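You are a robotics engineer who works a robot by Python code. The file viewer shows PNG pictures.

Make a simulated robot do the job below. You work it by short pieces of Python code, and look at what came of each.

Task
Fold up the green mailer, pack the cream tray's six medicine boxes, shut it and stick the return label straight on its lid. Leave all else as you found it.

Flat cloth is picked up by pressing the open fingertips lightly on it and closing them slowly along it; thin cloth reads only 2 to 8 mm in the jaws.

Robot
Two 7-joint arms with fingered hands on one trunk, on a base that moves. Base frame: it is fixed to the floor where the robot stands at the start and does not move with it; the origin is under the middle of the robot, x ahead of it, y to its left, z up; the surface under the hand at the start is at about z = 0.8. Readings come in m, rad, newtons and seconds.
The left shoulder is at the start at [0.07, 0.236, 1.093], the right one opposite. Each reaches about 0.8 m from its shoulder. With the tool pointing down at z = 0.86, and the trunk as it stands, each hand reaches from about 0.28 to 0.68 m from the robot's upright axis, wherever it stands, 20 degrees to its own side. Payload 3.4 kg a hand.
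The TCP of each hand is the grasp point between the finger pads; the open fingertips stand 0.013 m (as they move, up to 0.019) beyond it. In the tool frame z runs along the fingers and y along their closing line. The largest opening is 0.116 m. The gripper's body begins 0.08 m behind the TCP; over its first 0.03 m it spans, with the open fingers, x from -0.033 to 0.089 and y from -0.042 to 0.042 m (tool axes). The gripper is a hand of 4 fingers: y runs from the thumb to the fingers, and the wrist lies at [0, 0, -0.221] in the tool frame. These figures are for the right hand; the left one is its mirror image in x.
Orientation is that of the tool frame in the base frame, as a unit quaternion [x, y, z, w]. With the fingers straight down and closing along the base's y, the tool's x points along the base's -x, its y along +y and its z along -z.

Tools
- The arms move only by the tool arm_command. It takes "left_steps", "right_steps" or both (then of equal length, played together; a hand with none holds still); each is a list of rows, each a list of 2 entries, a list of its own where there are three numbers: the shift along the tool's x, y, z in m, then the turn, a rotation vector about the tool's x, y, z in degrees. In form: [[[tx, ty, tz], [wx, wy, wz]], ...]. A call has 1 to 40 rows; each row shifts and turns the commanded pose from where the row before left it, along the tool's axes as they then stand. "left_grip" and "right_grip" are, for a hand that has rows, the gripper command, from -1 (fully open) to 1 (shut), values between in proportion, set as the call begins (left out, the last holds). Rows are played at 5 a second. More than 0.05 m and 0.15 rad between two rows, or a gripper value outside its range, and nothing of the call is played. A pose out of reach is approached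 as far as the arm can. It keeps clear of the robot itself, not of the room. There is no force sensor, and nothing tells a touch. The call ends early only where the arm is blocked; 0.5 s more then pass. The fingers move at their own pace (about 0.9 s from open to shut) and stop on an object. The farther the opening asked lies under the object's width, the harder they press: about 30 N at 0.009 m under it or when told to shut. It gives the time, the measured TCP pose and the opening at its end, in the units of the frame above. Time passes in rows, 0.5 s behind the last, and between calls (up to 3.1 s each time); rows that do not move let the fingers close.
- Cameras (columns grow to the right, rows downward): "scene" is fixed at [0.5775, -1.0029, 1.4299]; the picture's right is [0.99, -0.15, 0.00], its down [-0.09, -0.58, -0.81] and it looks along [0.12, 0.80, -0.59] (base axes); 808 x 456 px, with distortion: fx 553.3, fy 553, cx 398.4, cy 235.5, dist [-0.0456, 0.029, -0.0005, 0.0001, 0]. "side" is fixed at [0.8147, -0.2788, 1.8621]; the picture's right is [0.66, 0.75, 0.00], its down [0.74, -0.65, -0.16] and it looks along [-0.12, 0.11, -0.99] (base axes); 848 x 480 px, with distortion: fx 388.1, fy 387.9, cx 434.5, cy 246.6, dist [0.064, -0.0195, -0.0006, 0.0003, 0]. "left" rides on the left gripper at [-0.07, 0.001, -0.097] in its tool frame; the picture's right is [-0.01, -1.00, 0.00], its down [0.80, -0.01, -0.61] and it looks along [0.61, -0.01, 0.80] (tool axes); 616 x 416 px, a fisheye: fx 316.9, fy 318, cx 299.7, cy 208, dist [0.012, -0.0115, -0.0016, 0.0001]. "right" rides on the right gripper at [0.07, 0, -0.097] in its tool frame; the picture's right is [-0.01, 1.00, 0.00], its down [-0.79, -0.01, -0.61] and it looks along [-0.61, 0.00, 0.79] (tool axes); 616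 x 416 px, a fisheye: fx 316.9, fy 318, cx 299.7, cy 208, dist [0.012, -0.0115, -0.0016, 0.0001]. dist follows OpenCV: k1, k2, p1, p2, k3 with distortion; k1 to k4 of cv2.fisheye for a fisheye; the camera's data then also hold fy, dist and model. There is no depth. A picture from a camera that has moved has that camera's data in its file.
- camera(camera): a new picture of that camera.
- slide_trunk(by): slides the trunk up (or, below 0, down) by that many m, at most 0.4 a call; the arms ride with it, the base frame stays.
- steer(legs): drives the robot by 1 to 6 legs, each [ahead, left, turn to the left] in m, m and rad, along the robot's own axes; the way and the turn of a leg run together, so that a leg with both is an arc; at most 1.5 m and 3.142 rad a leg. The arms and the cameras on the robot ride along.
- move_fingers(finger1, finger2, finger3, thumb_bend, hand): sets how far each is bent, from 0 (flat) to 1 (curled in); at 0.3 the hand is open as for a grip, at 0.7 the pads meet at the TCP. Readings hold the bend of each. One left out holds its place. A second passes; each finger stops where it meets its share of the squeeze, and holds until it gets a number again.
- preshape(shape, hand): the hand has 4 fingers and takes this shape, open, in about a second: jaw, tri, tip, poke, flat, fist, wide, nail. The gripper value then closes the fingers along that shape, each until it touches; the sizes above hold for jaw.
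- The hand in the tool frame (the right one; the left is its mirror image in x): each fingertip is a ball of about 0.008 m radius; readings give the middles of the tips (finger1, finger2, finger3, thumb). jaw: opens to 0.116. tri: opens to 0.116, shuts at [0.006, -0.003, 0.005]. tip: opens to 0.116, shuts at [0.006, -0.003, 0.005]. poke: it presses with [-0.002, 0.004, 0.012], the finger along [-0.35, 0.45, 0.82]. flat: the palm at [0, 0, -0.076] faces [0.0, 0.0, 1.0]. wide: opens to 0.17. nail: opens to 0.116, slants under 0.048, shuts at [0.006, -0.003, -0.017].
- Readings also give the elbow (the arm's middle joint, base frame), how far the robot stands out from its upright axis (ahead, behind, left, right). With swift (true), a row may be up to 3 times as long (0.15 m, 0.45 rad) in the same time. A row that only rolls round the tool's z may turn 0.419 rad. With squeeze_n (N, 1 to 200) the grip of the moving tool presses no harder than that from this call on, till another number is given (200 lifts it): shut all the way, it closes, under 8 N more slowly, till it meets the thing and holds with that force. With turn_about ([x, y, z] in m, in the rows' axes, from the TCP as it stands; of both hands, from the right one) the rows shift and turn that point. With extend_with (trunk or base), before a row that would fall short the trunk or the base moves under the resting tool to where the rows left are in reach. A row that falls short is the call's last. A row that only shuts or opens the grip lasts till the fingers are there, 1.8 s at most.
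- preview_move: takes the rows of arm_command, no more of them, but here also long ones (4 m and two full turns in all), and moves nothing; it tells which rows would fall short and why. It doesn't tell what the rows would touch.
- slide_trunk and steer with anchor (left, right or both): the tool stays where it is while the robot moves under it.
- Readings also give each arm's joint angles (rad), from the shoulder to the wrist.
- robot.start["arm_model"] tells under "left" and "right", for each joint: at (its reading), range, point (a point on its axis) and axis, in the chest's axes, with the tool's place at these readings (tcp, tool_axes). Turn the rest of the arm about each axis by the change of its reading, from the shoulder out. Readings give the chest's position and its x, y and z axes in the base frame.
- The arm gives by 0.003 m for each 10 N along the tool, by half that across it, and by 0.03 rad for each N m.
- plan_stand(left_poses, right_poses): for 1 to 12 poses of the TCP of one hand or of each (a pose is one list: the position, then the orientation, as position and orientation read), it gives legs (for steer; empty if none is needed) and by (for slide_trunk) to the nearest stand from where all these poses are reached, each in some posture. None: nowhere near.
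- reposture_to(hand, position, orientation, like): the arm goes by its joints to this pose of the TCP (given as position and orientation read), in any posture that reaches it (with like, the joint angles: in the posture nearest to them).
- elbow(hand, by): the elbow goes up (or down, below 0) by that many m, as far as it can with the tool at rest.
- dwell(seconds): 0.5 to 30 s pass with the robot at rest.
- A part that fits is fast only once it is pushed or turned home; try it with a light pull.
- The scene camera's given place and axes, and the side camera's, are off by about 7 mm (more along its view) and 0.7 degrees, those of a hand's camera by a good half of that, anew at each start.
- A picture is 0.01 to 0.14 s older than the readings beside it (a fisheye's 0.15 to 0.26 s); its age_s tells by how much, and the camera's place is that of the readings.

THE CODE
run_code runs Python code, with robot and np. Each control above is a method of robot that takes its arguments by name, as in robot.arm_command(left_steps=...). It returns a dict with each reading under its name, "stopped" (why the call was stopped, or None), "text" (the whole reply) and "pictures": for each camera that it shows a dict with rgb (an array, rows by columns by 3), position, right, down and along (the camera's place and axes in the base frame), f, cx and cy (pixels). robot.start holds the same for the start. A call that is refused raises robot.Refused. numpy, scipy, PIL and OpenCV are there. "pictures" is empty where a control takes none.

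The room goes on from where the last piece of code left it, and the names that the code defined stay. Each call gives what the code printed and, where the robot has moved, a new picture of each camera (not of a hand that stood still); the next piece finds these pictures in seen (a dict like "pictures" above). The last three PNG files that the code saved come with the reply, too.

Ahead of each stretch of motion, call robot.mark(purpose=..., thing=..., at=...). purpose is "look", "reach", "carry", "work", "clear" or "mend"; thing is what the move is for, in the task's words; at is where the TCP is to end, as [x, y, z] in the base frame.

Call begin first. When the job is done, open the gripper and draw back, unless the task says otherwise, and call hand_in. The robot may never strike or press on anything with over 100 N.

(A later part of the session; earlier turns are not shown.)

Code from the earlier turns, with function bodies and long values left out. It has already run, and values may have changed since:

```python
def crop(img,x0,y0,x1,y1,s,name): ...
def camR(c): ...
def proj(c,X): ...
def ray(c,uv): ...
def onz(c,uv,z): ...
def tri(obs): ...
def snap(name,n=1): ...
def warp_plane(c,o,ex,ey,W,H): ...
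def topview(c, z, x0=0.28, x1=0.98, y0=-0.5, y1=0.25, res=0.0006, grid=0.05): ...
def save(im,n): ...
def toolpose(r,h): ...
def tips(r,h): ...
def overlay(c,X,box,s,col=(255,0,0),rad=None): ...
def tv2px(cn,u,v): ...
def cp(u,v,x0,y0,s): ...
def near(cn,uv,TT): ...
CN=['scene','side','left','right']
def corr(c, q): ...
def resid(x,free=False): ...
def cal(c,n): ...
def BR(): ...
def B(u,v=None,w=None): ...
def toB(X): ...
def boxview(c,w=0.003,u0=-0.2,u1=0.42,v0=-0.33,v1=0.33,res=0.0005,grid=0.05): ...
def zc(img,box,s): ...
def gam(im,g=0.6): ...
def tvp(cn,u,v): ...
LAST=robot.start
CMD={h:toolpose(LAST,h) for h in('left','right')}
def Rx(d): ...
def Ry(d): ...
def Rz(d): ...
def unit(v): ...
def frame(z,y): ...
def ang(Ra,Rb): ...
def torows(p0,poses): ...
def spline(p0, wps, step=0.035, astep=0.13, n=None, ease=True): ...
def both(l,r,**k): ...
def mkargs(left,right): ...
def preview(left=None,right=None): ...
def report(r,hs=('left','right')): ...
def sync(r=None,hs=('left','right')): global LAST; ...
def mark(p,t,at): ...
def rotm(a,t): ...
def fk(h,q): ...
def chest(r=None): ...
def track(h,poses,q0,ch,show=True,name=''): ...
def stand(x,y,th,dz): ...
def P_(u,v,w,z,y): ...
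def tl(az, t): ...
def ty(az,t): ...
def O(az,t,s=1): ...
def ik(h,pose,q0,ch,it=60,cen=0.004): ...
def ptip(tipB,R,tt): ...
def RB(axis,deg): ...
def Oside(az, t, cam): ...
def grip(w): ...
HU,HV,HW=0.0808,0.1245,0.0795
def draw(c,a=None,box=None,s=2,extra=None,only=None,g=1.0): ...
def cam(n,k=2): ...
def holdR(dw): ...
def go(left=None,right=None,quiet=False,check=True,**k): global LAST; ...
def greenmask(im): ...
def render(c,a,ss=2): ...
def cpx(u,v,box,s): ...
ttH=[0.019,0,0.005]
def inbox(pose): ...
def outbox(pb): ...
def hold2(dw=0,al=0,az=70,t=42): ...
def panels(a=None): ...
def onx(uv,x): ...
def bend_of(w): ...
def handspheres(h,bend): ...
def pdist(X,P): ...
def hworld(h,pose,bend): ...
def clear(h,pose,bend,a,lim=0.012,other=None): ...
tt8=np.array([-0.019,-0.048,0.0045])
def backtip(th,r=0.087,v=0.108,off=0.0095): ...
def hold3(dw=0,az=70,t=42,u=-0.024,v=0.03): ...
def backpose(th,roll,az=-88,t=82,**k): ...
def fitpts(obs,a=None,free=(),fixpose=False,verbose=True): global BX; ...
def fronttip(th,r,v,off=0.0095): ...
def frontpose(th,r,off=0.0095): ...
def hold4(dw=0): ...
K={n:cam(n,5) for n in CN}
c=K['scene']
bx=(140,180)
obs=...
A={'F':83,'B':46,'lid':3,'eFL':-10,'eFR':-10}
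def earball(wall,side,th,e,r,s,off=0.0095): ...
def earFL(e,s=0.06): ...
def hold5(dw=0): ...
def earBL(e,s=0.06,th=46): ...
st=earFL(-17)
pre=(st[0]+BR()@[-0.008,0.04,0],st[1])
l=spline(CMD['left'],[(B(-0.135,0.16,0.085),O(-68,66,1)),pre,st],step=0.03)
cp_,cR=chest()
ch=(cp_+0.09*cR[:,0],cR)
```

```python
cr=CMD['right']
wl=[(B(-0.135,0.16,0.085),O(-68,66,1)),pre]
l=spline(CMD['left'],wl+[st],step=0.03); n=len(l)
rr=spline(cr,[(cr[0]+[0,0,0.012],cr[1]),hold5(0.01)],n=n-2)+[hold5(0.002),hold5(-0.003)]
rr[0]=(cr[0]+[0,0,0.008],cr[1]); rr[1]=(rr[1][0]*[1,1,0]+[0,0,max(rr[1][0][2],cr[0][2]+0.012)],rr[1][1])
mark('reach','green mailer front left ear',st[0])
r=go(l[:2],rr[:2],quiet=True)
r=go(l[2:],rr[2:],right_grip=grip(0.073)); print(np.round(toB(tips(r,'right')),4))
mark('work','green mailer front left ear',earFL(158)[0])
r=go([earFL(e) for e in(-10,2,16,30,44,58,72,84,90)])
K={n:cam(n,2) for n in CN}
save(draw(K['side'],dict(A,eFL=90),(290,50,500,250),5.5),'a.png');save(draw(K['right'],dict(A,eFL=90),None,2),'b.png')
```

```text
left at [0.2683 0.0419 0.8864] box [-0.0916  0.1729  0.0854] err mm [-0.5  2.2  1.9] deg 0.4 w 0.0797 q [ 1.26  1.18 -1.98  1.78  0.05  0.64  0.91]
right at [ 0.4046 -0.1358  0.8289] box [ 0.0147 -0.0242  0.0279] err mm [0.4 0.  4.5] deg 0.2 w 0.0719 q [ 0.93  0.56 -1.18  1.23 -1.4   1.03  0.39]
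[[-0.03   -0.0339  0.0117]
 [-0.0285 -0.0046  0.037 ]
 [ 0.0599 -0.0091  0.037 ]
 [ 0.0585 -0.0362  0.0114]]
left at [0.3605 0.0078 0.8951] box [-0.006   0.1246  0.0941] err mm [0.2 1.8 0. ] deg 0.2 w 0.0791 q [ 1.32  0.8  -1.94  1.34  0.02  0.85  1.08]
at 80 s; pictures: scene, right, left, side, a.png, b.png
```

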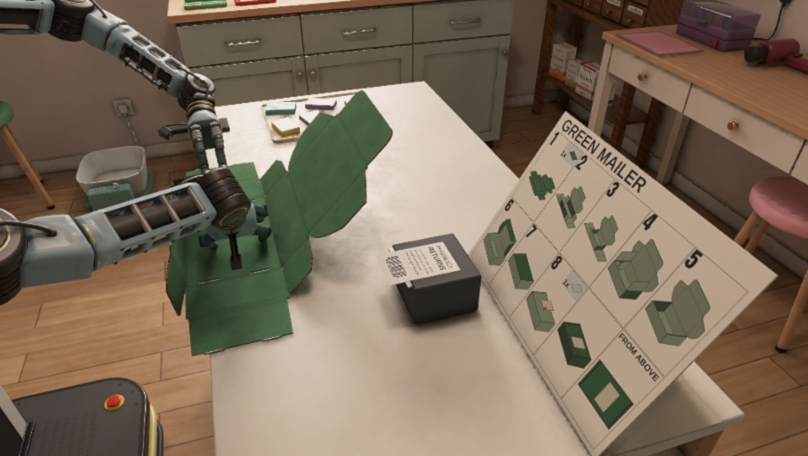

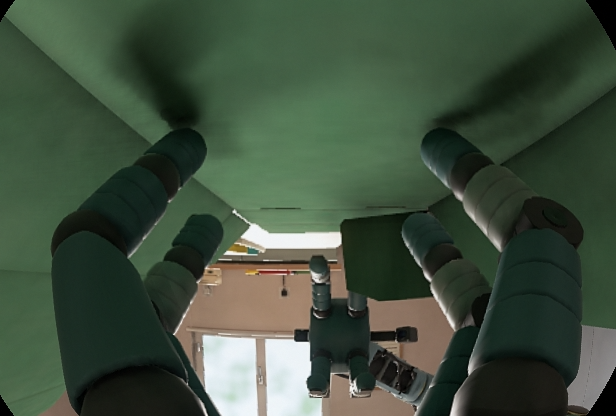

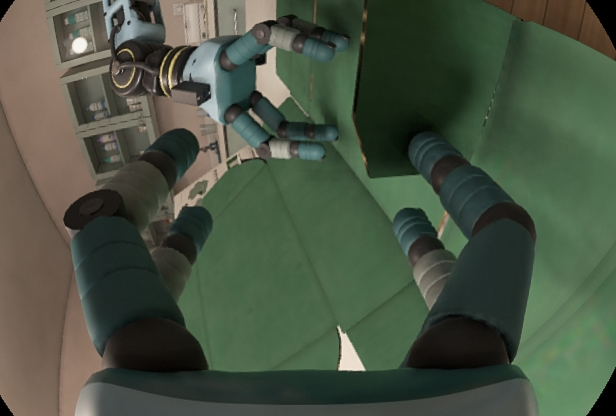

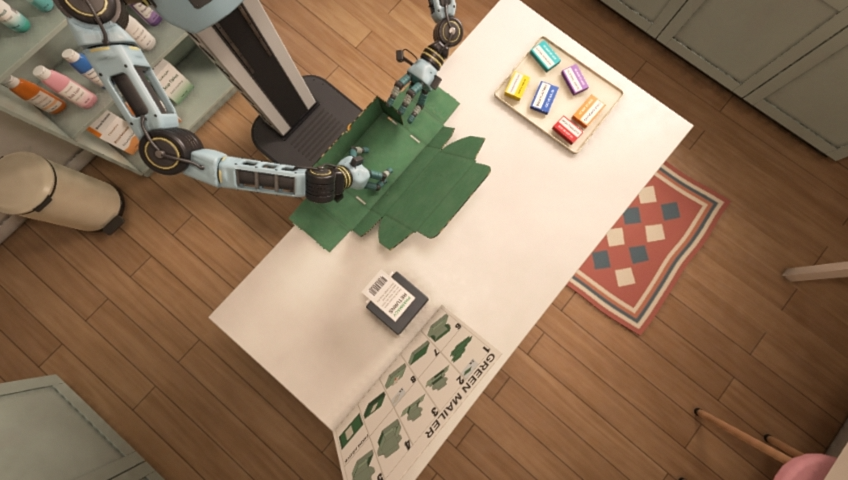

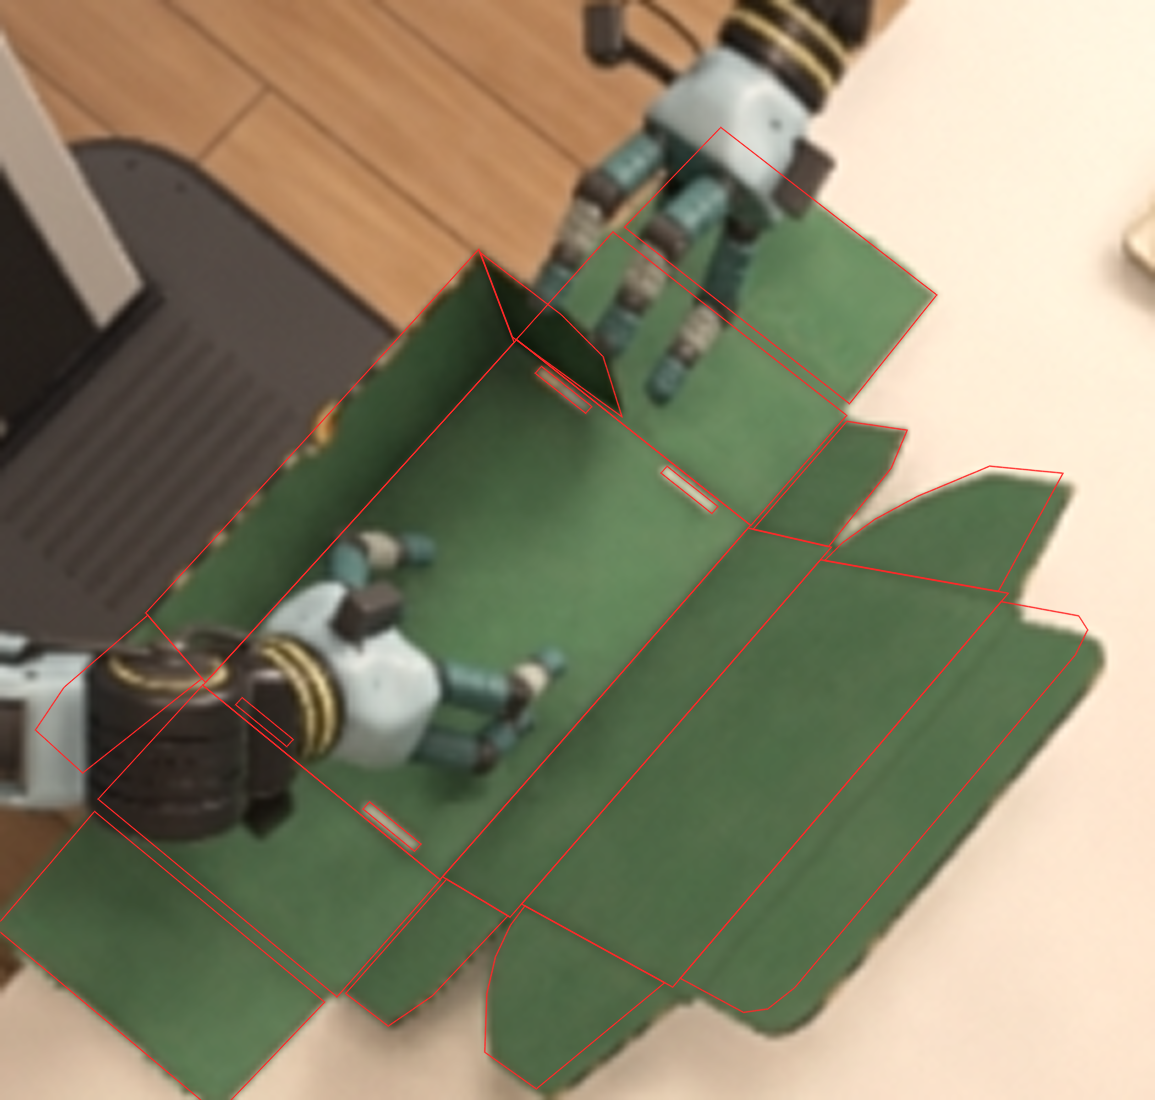

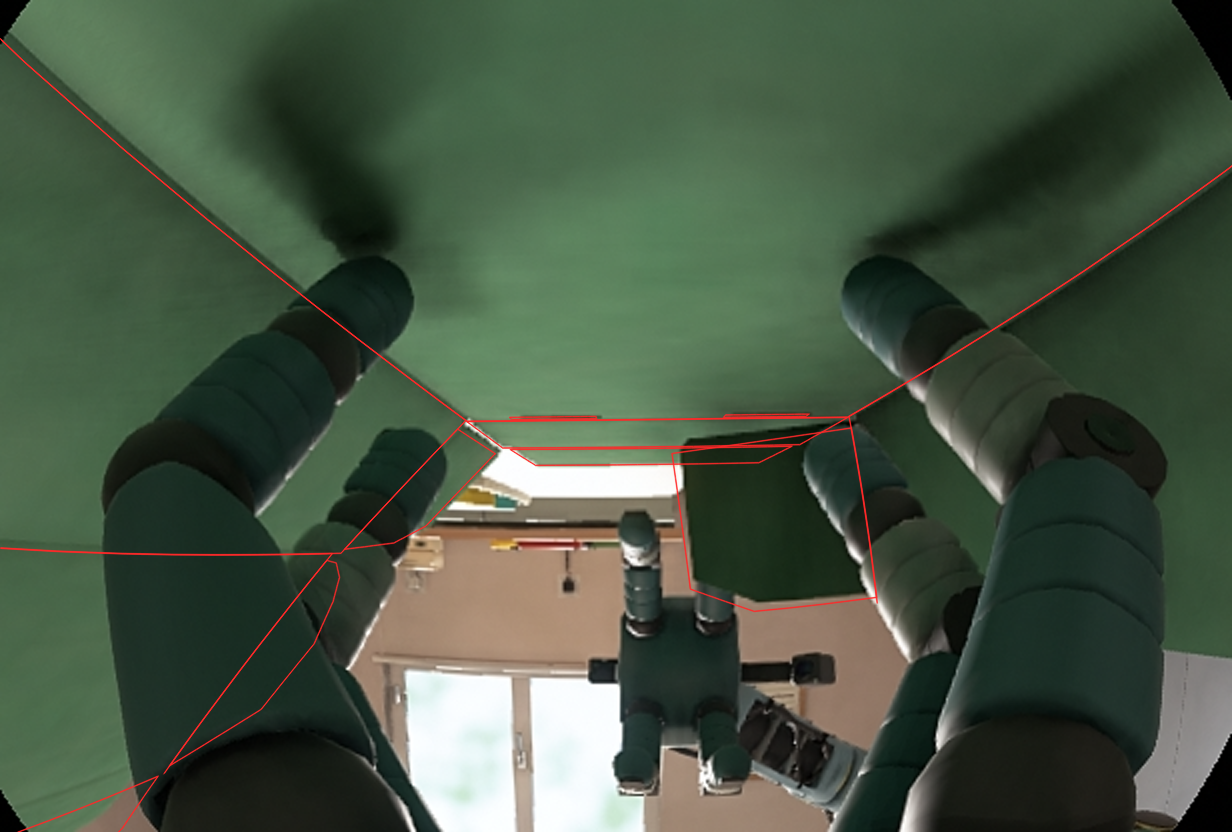

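```python
l=[earFL(e) for e in(100,114,128,141,151,156)]; l+=[l[-1]]*7
r=go(l)
K={n:cam(n,2) for n in CN}
a1=draw(K['side'],dict(A,eFL=150),(330,60,460,190),6); b1=draw(K['left'],dict(A,eFL=150),(200,0,616,300),2)
out=ptip([0.02,0.235,0.045],O(-86,74,1)@Rz(18),tt8)
mark('clear','green mailer front left ear',out[0])
l=spline(CMD['left'],[earFL(120,0.064),ptip([-0.012,0.165,0.042],O(-87,72,1),tt8),out],step=0.03)
r=go(l)
K={n:cam(n,2) for n in CN}
save(np.hstack([a1,draw(K['side'],dict(A,eFL=80),(330,60,460,190),6)]),'a.png');save(np.hstack([b1,draw(K['right'],dict(A,eFL=80),(200,50,616,350),2)]),'b.png')
```

```text
left at [ 0.3433 -0.0585  0.8928] box [-0.0335  0.0618  0.0918] err mm [0.1 0.8 1. ] deg 0.2 w 0.0782 q [ 1.31  0.71 -1.94  1.42 -0.    0.74  1.09]
left at [0.3736 0.1137 0.8973] box [0.0238 0.227  0.0963] err mm [-0.1  1.7  0.5] deg 0.2 w 0.0788 q [ 1.25  0.8  -1.86  0.96 -0.    1.22  0.75]
at 86 s; pictures: scene, left, side, a.png, b.png
```

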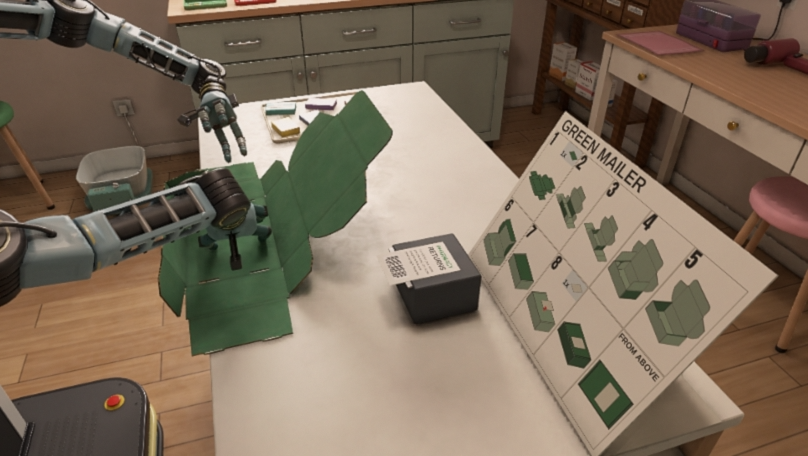

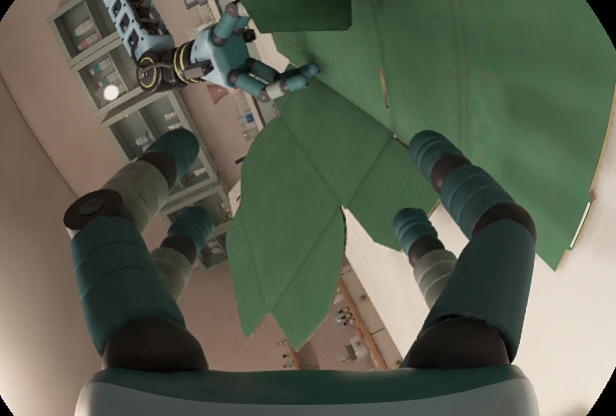

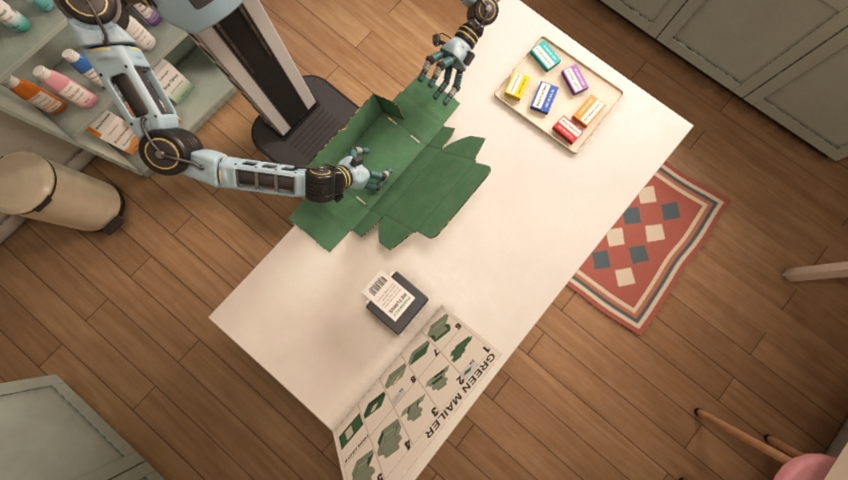

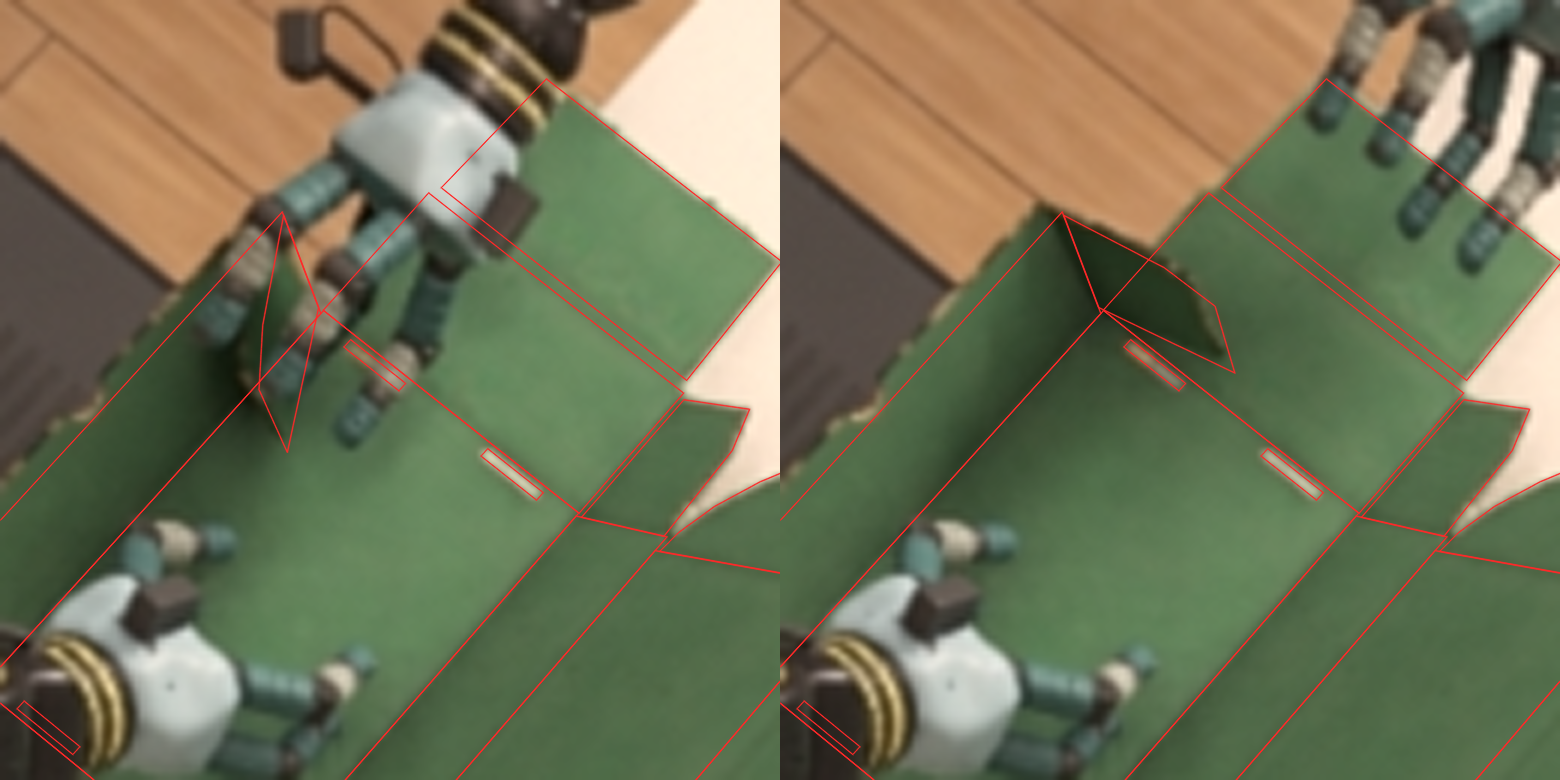

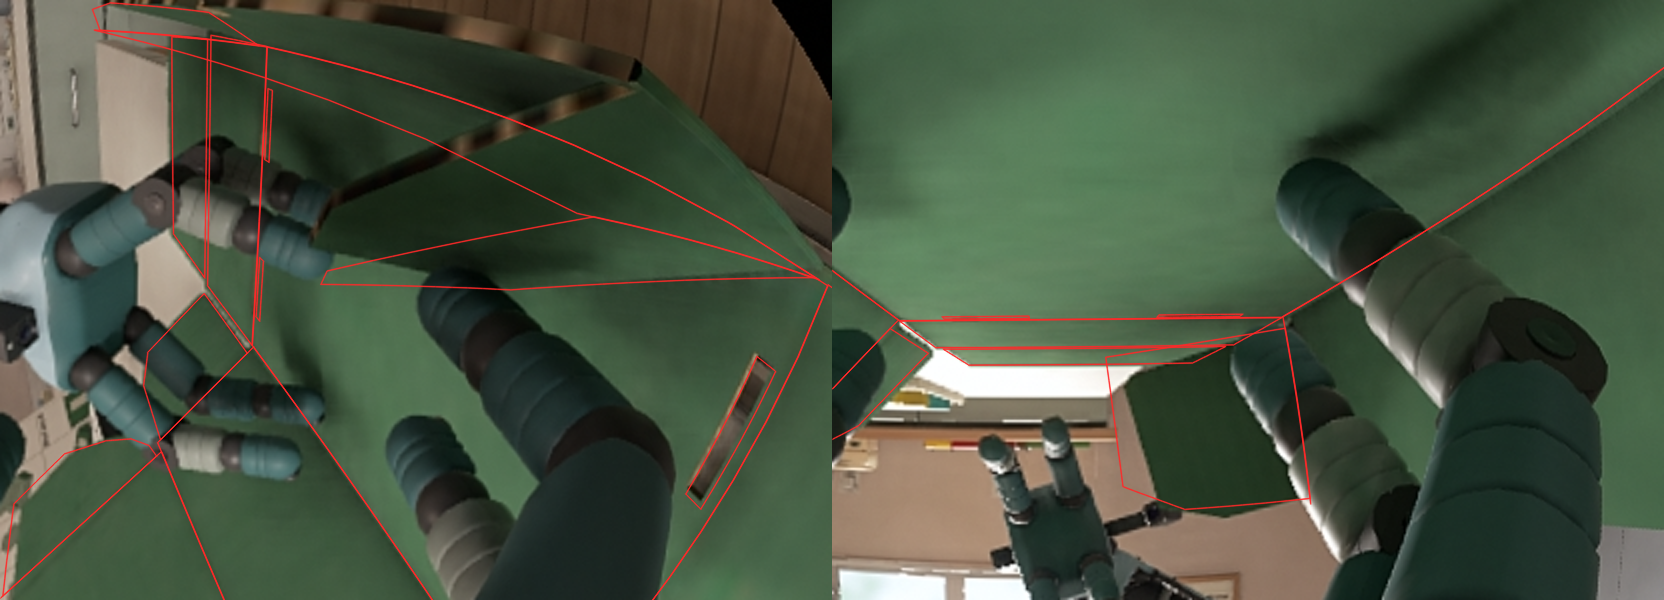

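```python
A.update(F=75,eFL=82)
st=earBL(-9); mark('reach','green mailer back left ear',st[0])
cr=CMD['right']
r=robot.steer(legs=[[0.09,0,0]],anchor='right'); LAST=r; sync(hs=('left',)); report(r); print(r['robot x, y, heading'],np.round(toB(tips(r,'right')),4))
K={n:cam(n,2) for n in CN}
save(draw(K['left'],A,None,2,tips(LAST,'left')),'b.png')
pre=(st[0]+BR()@[0.003,0.035,0],st[1])
l=spline(CMD['left'],[pre,st],step=0.025)
for ps in l: print(clear('left',ps,0.43,A,lim=0.004),end='|')
preview(l+[earBL(e) for e in(0,30,60,90,120,158)]);
```

```text
left at [0.4624 0.1263 0.8962] box [0.1135 0.2254 0.0952] err mm [0. 0. 0.] deg 0.0 w 0.0788 q [ 1.25  0.81 -1.86  0.97 -0.    1.22  0.75]
right at [ 0.4048 -0.1357  0.8286] box [ 0.0149 -0.0241  0.0276] err mm [0.6 0.1 4.2] deg 0.2 w 0.0694 q [ 0.81  0.82 -1.22  1.71 -1.52  0.89  0.63]
[-0.0461, -0.1427, 0.153] [[-0.0287 -0.0337  0.0115]
 [-0.0272 -0.005   0.0368]
 [ 0.0592 -0.008   0.0365]
 [ 0.0576 -0.036   0.0123]]
||||||every row is in reach
left fingertips at the last pose, as now bent (base frame): [[0.417, -0.064, 0.937], [0.448, -0.06, 0.958], [0.496, -0.026, 0.882], [0.464, -0.029, 0.861]]
at 88 s; pictures: scene, left, side, b.png
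```

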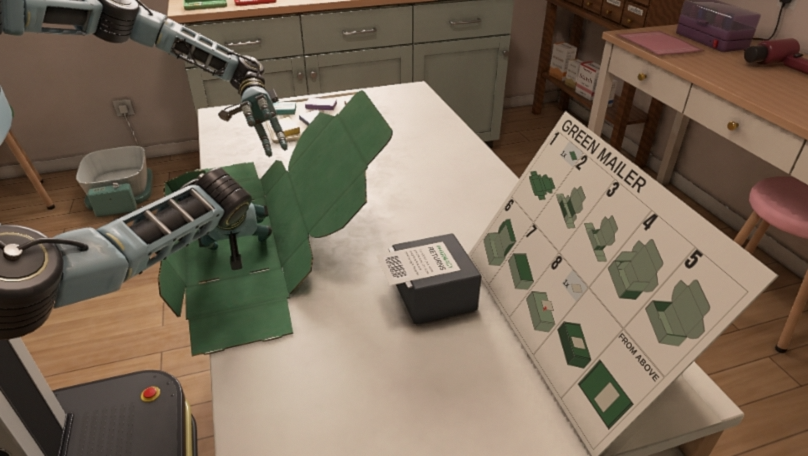

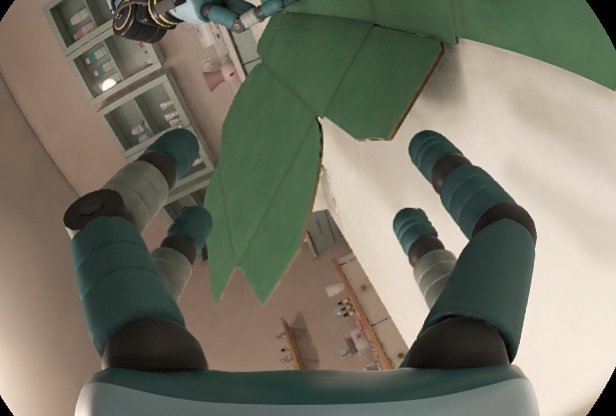

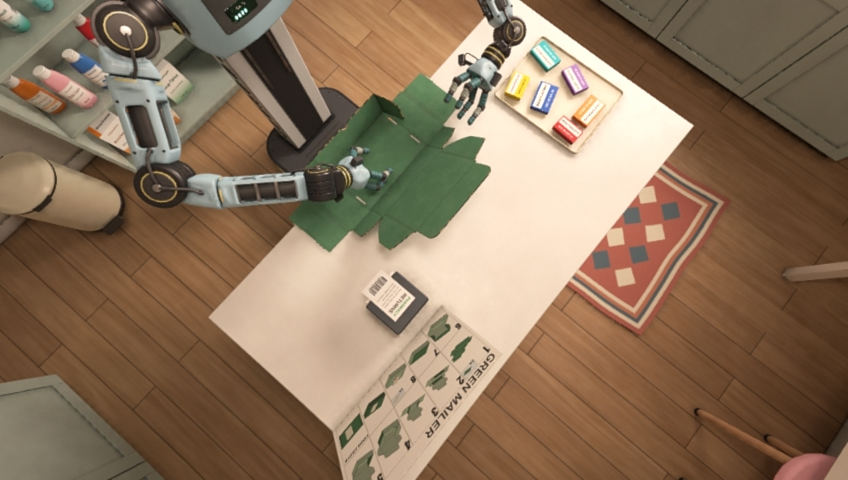

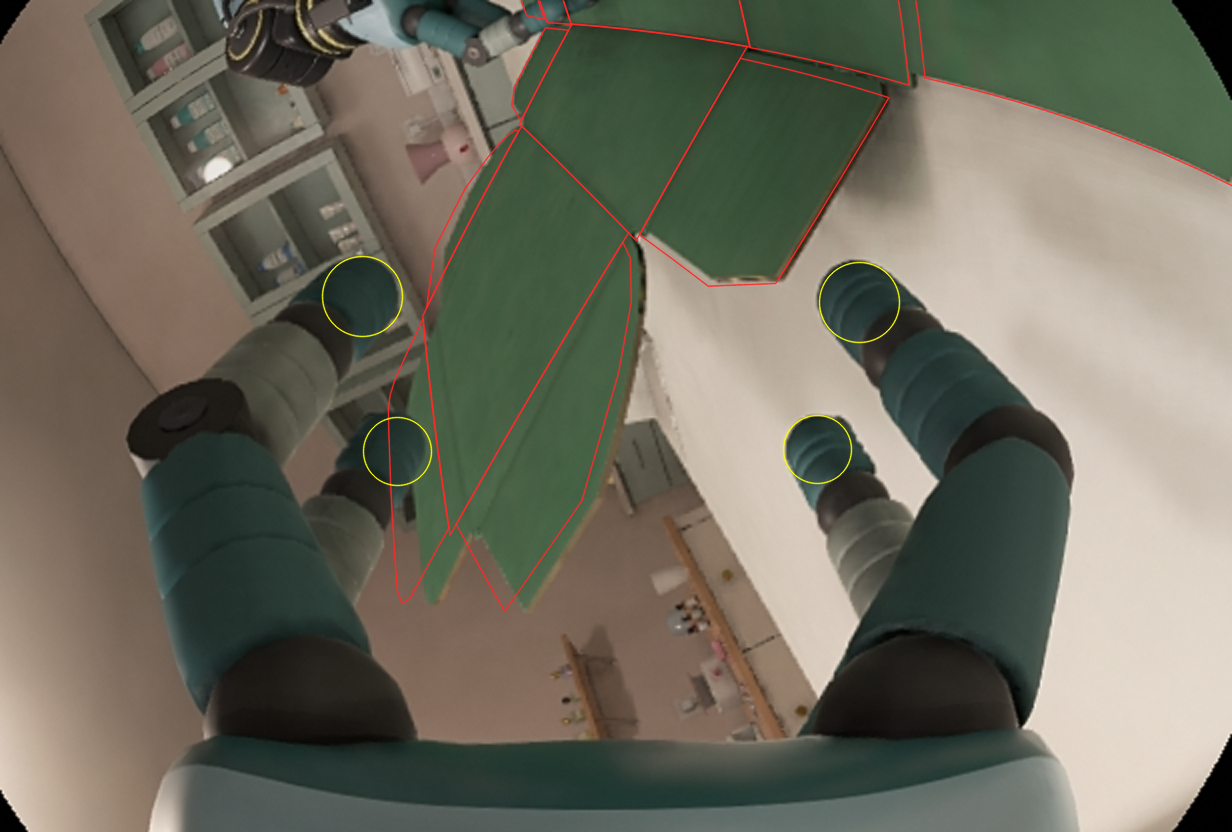

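```python
A.update(lid=-1)
r=go(l,quiet=True)
mark('work','green mailer back left ear',earBL(160)[0])
l=[earBL(e) for e in(-2,10,25,42,60,78,96,114,130,144,154,160)]; l+=[l[-1]]*7
r=go(l)
K={n:cam(n,2) for n in CN}
a1=draw(K['side'],dict(A,eBL=150),(370,80,500,210),6); b1=draw(K['right'],dict(A,eBL=150),(0,100,416,400),2)
out=ptip([0.045,0.185,0.085],O(-82,68,1)@Rz(25),tt8)
mark('clear','green mailer back left ear',out[0])
l=spline(CMD['left'],[earBL(120,0.062),earBL(85,0.066),out],step=0.03)
r=go(l)
K={n:cam(n,2) for n in CN}
save(np.hstack([a1,draw(K['side'],dict(A,eBL=80),(370,80,500,210),6)]),'a.png');save(np.hstack([b1,draw(K['right'],dict(A,eBL=80),(0,100,416,400),2)]),'b.png')
```

```text
left at [ 0.4569 -0.0427  0.9082] box [0.0812 0.0594 0.1072] err mm [-1.  -0.6  0.4] deg 0.2 w 0.0779 q [ 1.2   0.76 -1.76  1.45 -0.01  0.64  0.49]
left at [0.4023 0.0601 0.9354] box [0.0436 0.1696 0.1344] err mm [-0.5 -0.  -0.1] deg 0.3 w 0.0807 q [ 1.43  1.12 -1.93  1.7  -0.2   0.73  0.84]
at 96 s; pictures: scene, left, side, a.png, b.png
```

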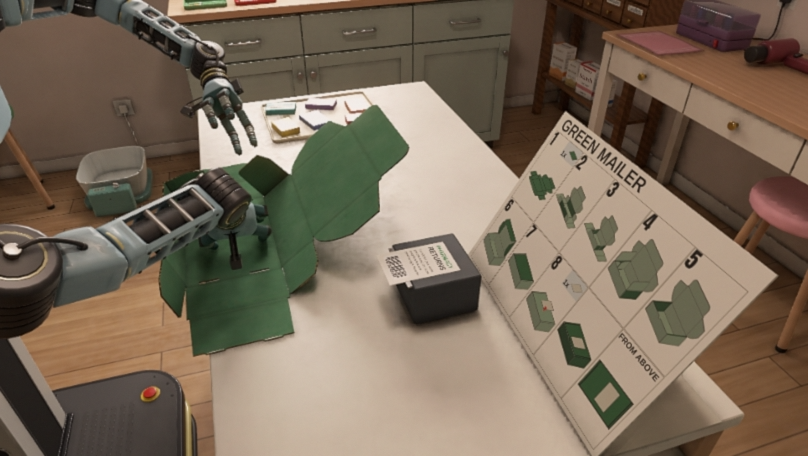

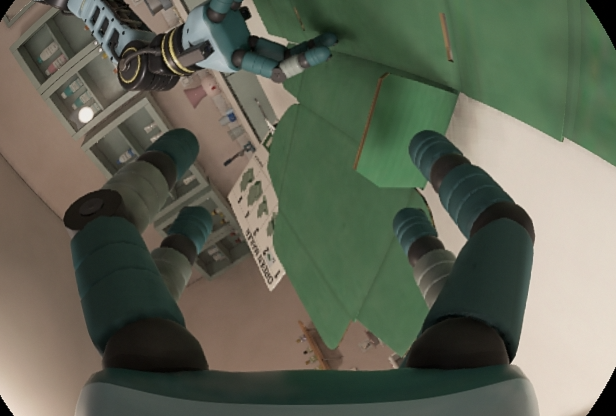

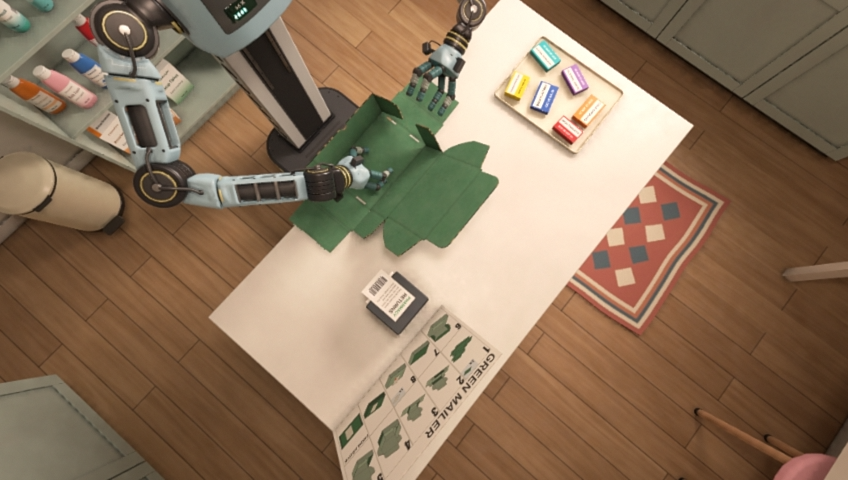

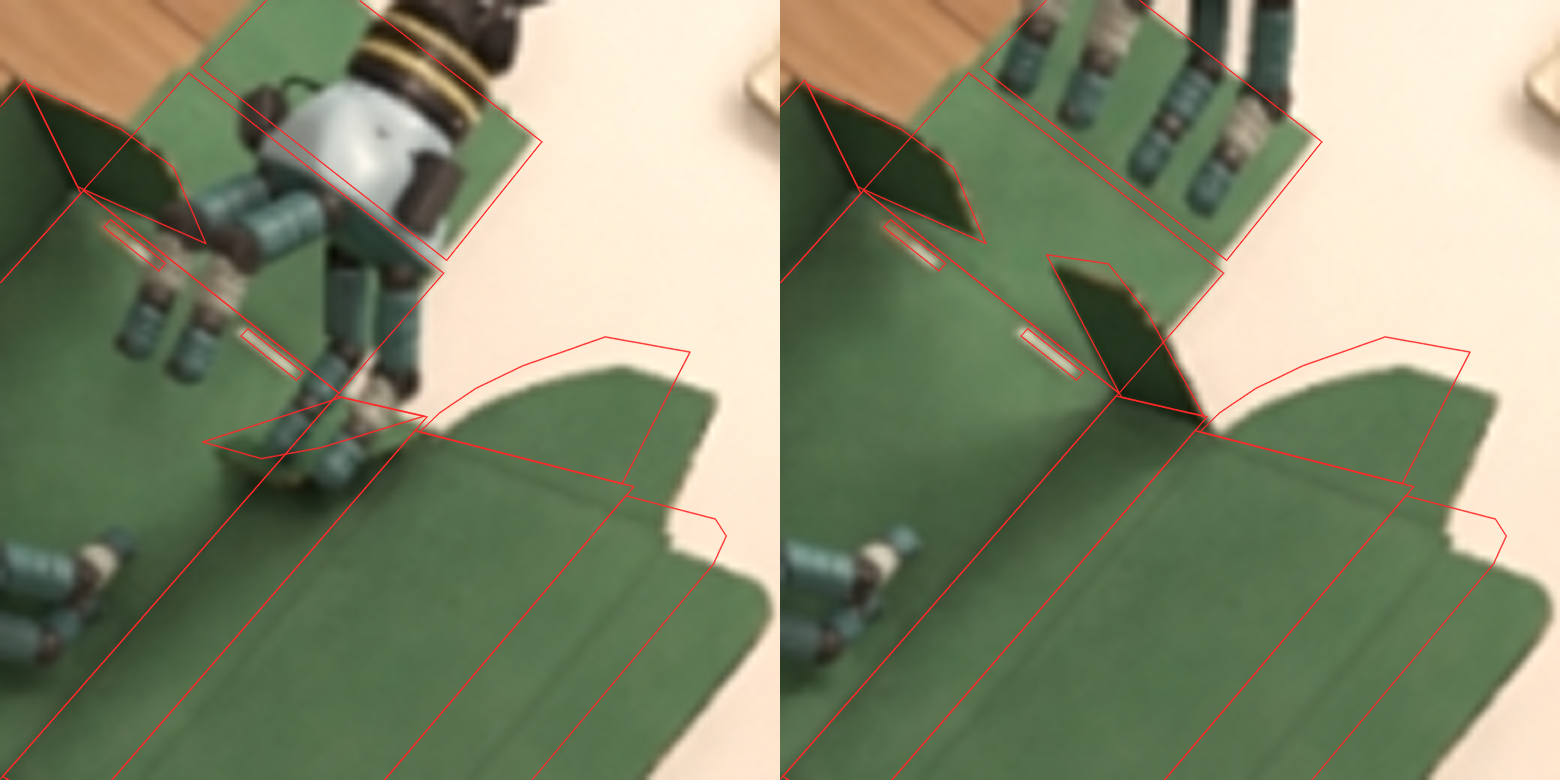

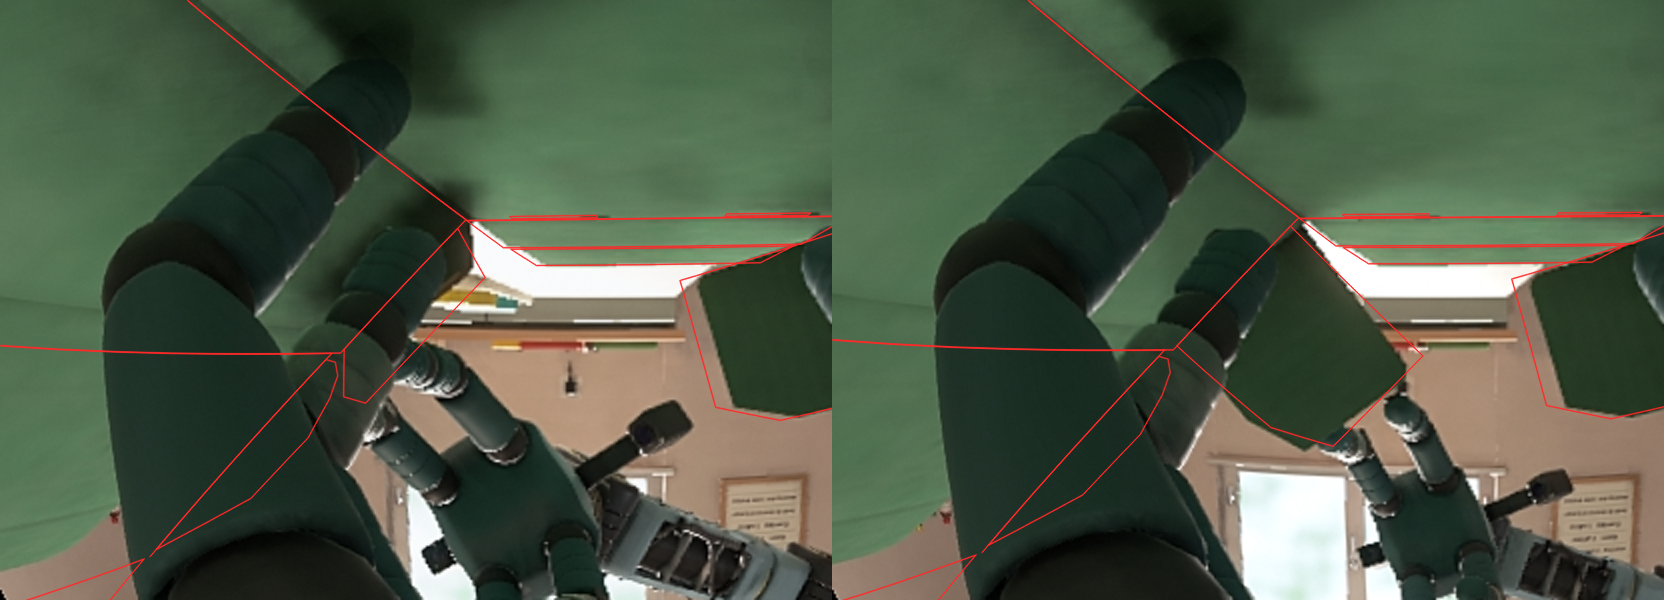

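```python
K={n:cam(n,3) for n in CN}
c=K['side'];bx=(370,80)
obs=[(c,cpx(u-780,v,bx,6),n,i) for u,v,n,i in [(1498,397,'wL',5),(1213,432,'B',2),(1452,548,'lid',2),(804,82,'F',2),(1057,263,'eBL',1),(977,238,'eFL',1),(1313,140,'iL',2)]]
c=K['scene']; obs+=[(c,np.array(uv,float),n,i) for uv,n,i in [((194,356),'iR',1),((294.5,333),'iR',2)]]
A=fitpts(obs,dict(A,B=37,eBL=83),('F','B','lid','eFL','eBL'))
def poseA(dw=0,rock=0,u=0.003,v=0.052):
    return ptip([u,v,0.010+dw],O(-90,rock,1),[0,0.066,0.005])
mid=ptip([0.02,0.187,0.08],O(-88,35,1)@Rz(8),[-0.0,-0.066,0.005])
l=spline(CMD['left'],[mid,poseA(0.05),poseA(0.012)],step=0.03)+[poseA(0.002),poseA(-0.004)]
for ps in l: print(clear('left',ps,0.3,A,lim=0.006,other=('right',CMD['right'],0.45)),end='|\n')
preview(l);
```

```text
pose [ 0.386 -0.116  0.   ] 9.76 {'F': 75.6, 'B': 37.4, 'lid': -1.8, 'eFL': 80.7, 'eFR': -10.0, 'eBL': 80.7} res mm [2.3 1.6 1.8 2.7 2.2 3.3 1.2 0.4 0.6]
|
|
|
|
|
|
|
|
|
|
|
|
|
base~f1.tip 2; base~f2.tip 2; oL~f4.tip 2; oL~f3.tip 2; table~f1.tip 4|
base~f1.tip -4; base~f2.tip -4; eFL~f4.0 5; oL~f4.tip -4; oL~f3.tip -4; table~f1.tip -2|
every row is in reach
left fingertips at the last pose, as now bent (base frame): [[0.357, -0.049, 0.809], [0.395, -0.043, 0.809], [0.379, 0.052, 0.808], [0.341, 0.045, 0.808]]
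at 96 s; pictures: scene, side
```

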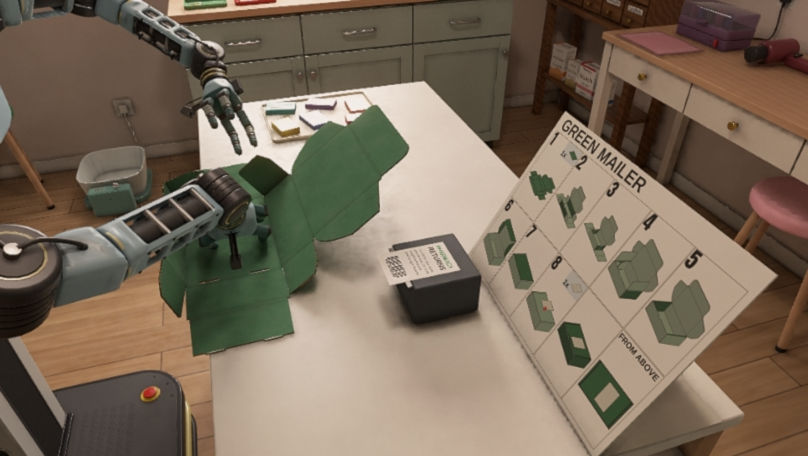

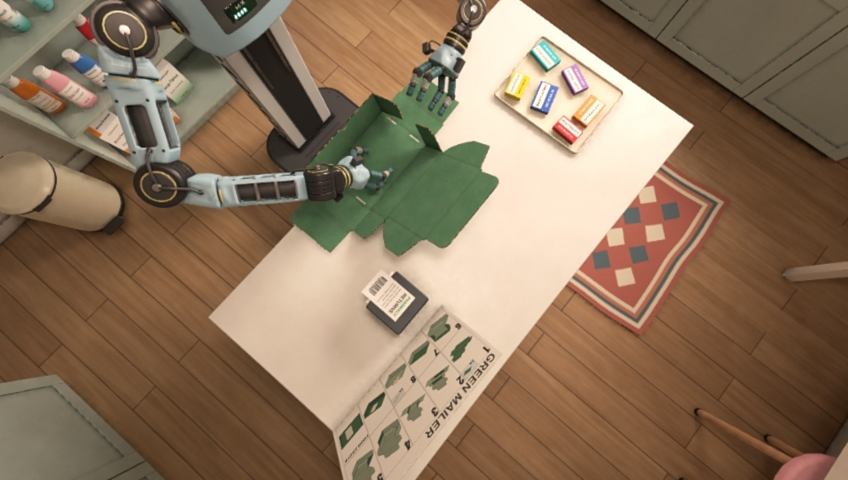

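```python
mark('reach','green mailer',l[-1][0])
r=go(l,left_grip=-1); print(np.round(toB(tips(r,'left')),4))
Mv=np.diag([1.,-1,1]);Mx=np.diag([-1.,1,1])
def mirror(pose):
    p,R=inbox(pose); return outbox((Mv@p,Mv@R@Mx))
def earF(e,s=0.06,th=76): return ptip(earball('F',1,th,e,0.038,s),O(np.interp(e,[-20,90,160],[-78,-86,-90]),72,1),tt8)
st=mirror(earF(-19)); pre=(st[0]+BR()@[-0.008,-0.04,0],st[1])
cr=CMD['right']
mid=(B(0.01,-0.16,0.085),Oside(88,58,-1)@Rz(0))
cand=[mid[1]@Rz(a) for a in(45,-45)]; Rm=min(cand,key=lambda R:ang(R,st[1]))
rr=spline(cr,[(cr[0]+BR()@[0,-0.008,0.02],cr[1]),(B(0.005,-0.13,0.08),Rm),(B(-0.03,-0.185,0.095),O(84,70,1))],step=0.035)
for ps in rr: print(clear('right',ps,0.44,A,lim=0.008),end='|')
mark('reach','green mailer front right ear',st[0])
r=go(right=rr,right_grip=grip(0.08))
r=robot.steer(legs=[[0,-0.06,0]],anchor='left'); LAST=r; sync(hs=('right',)); report(r); print(r['robot x, y, heading'],np.round(toB(tips(r,'left')),4))
K={n:cam(n,2) for n in CN}
save(draw(K['right'],A,None,2,tips(LAST,'right')),'b.png');save(draw(K['left'],A,None,2),'a.png')
```

```text
left at [3.691e-01 1.000e-04 8.124e-01] box [0.003  0.1173 0.0114] err mm [-0.  -0.7  0.4] deg 0.3 w 0.1155 q [ 1.84  0.23 -2.4   1.71 -1.33  0.8   2.84]
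[[-0.0165  0.0518  0.0067]
 [ 0.0214  0.0516  0.0078]
 [ 0.0221  0.184   0.0081]
 [-0.0154  0.1835  0.007 ]]
|||||||||||||||right at [ 0.3888 -0.3028  0.8997] box [-0.029  -0.1846  0.0987] err mm [1.  0.4 3.7] deg 0.2 w 0.0808 q [ 0.5   1.33 -1.02  1.68 -0.44  1.03  1.22]
left at [ 3.692e-01 -1.000e-04  8.127e-01] box [0.0031 0.1171 0.0117] err mm [ 0.1 -0.9  0.7] deg 0.3 w 0.1156 q [ 1.89  0.39 -2.48  1.8  -1.38  0.76  2.76]
right at [ 0.398  -0.362   0.8998] box [-0.0299 -0.2445  0.0988] err mm [0. 0. 0.] deg 0.0 w 0.0808 q [ 0.5   1.33 -1.02  1.68 -0.44  1.03  1.22]
[-0.0401, -0.2049, 0.153] [[-0.016   0.051   0.0082]
 [ 0.0215  0.0503  0.0078]
 [ 0.0228  0.182   0.0064]
 [-0.0143  0.1833  0.0071]]
at 107 s; pictures: scene, right, left, side, b.png, a.png
```

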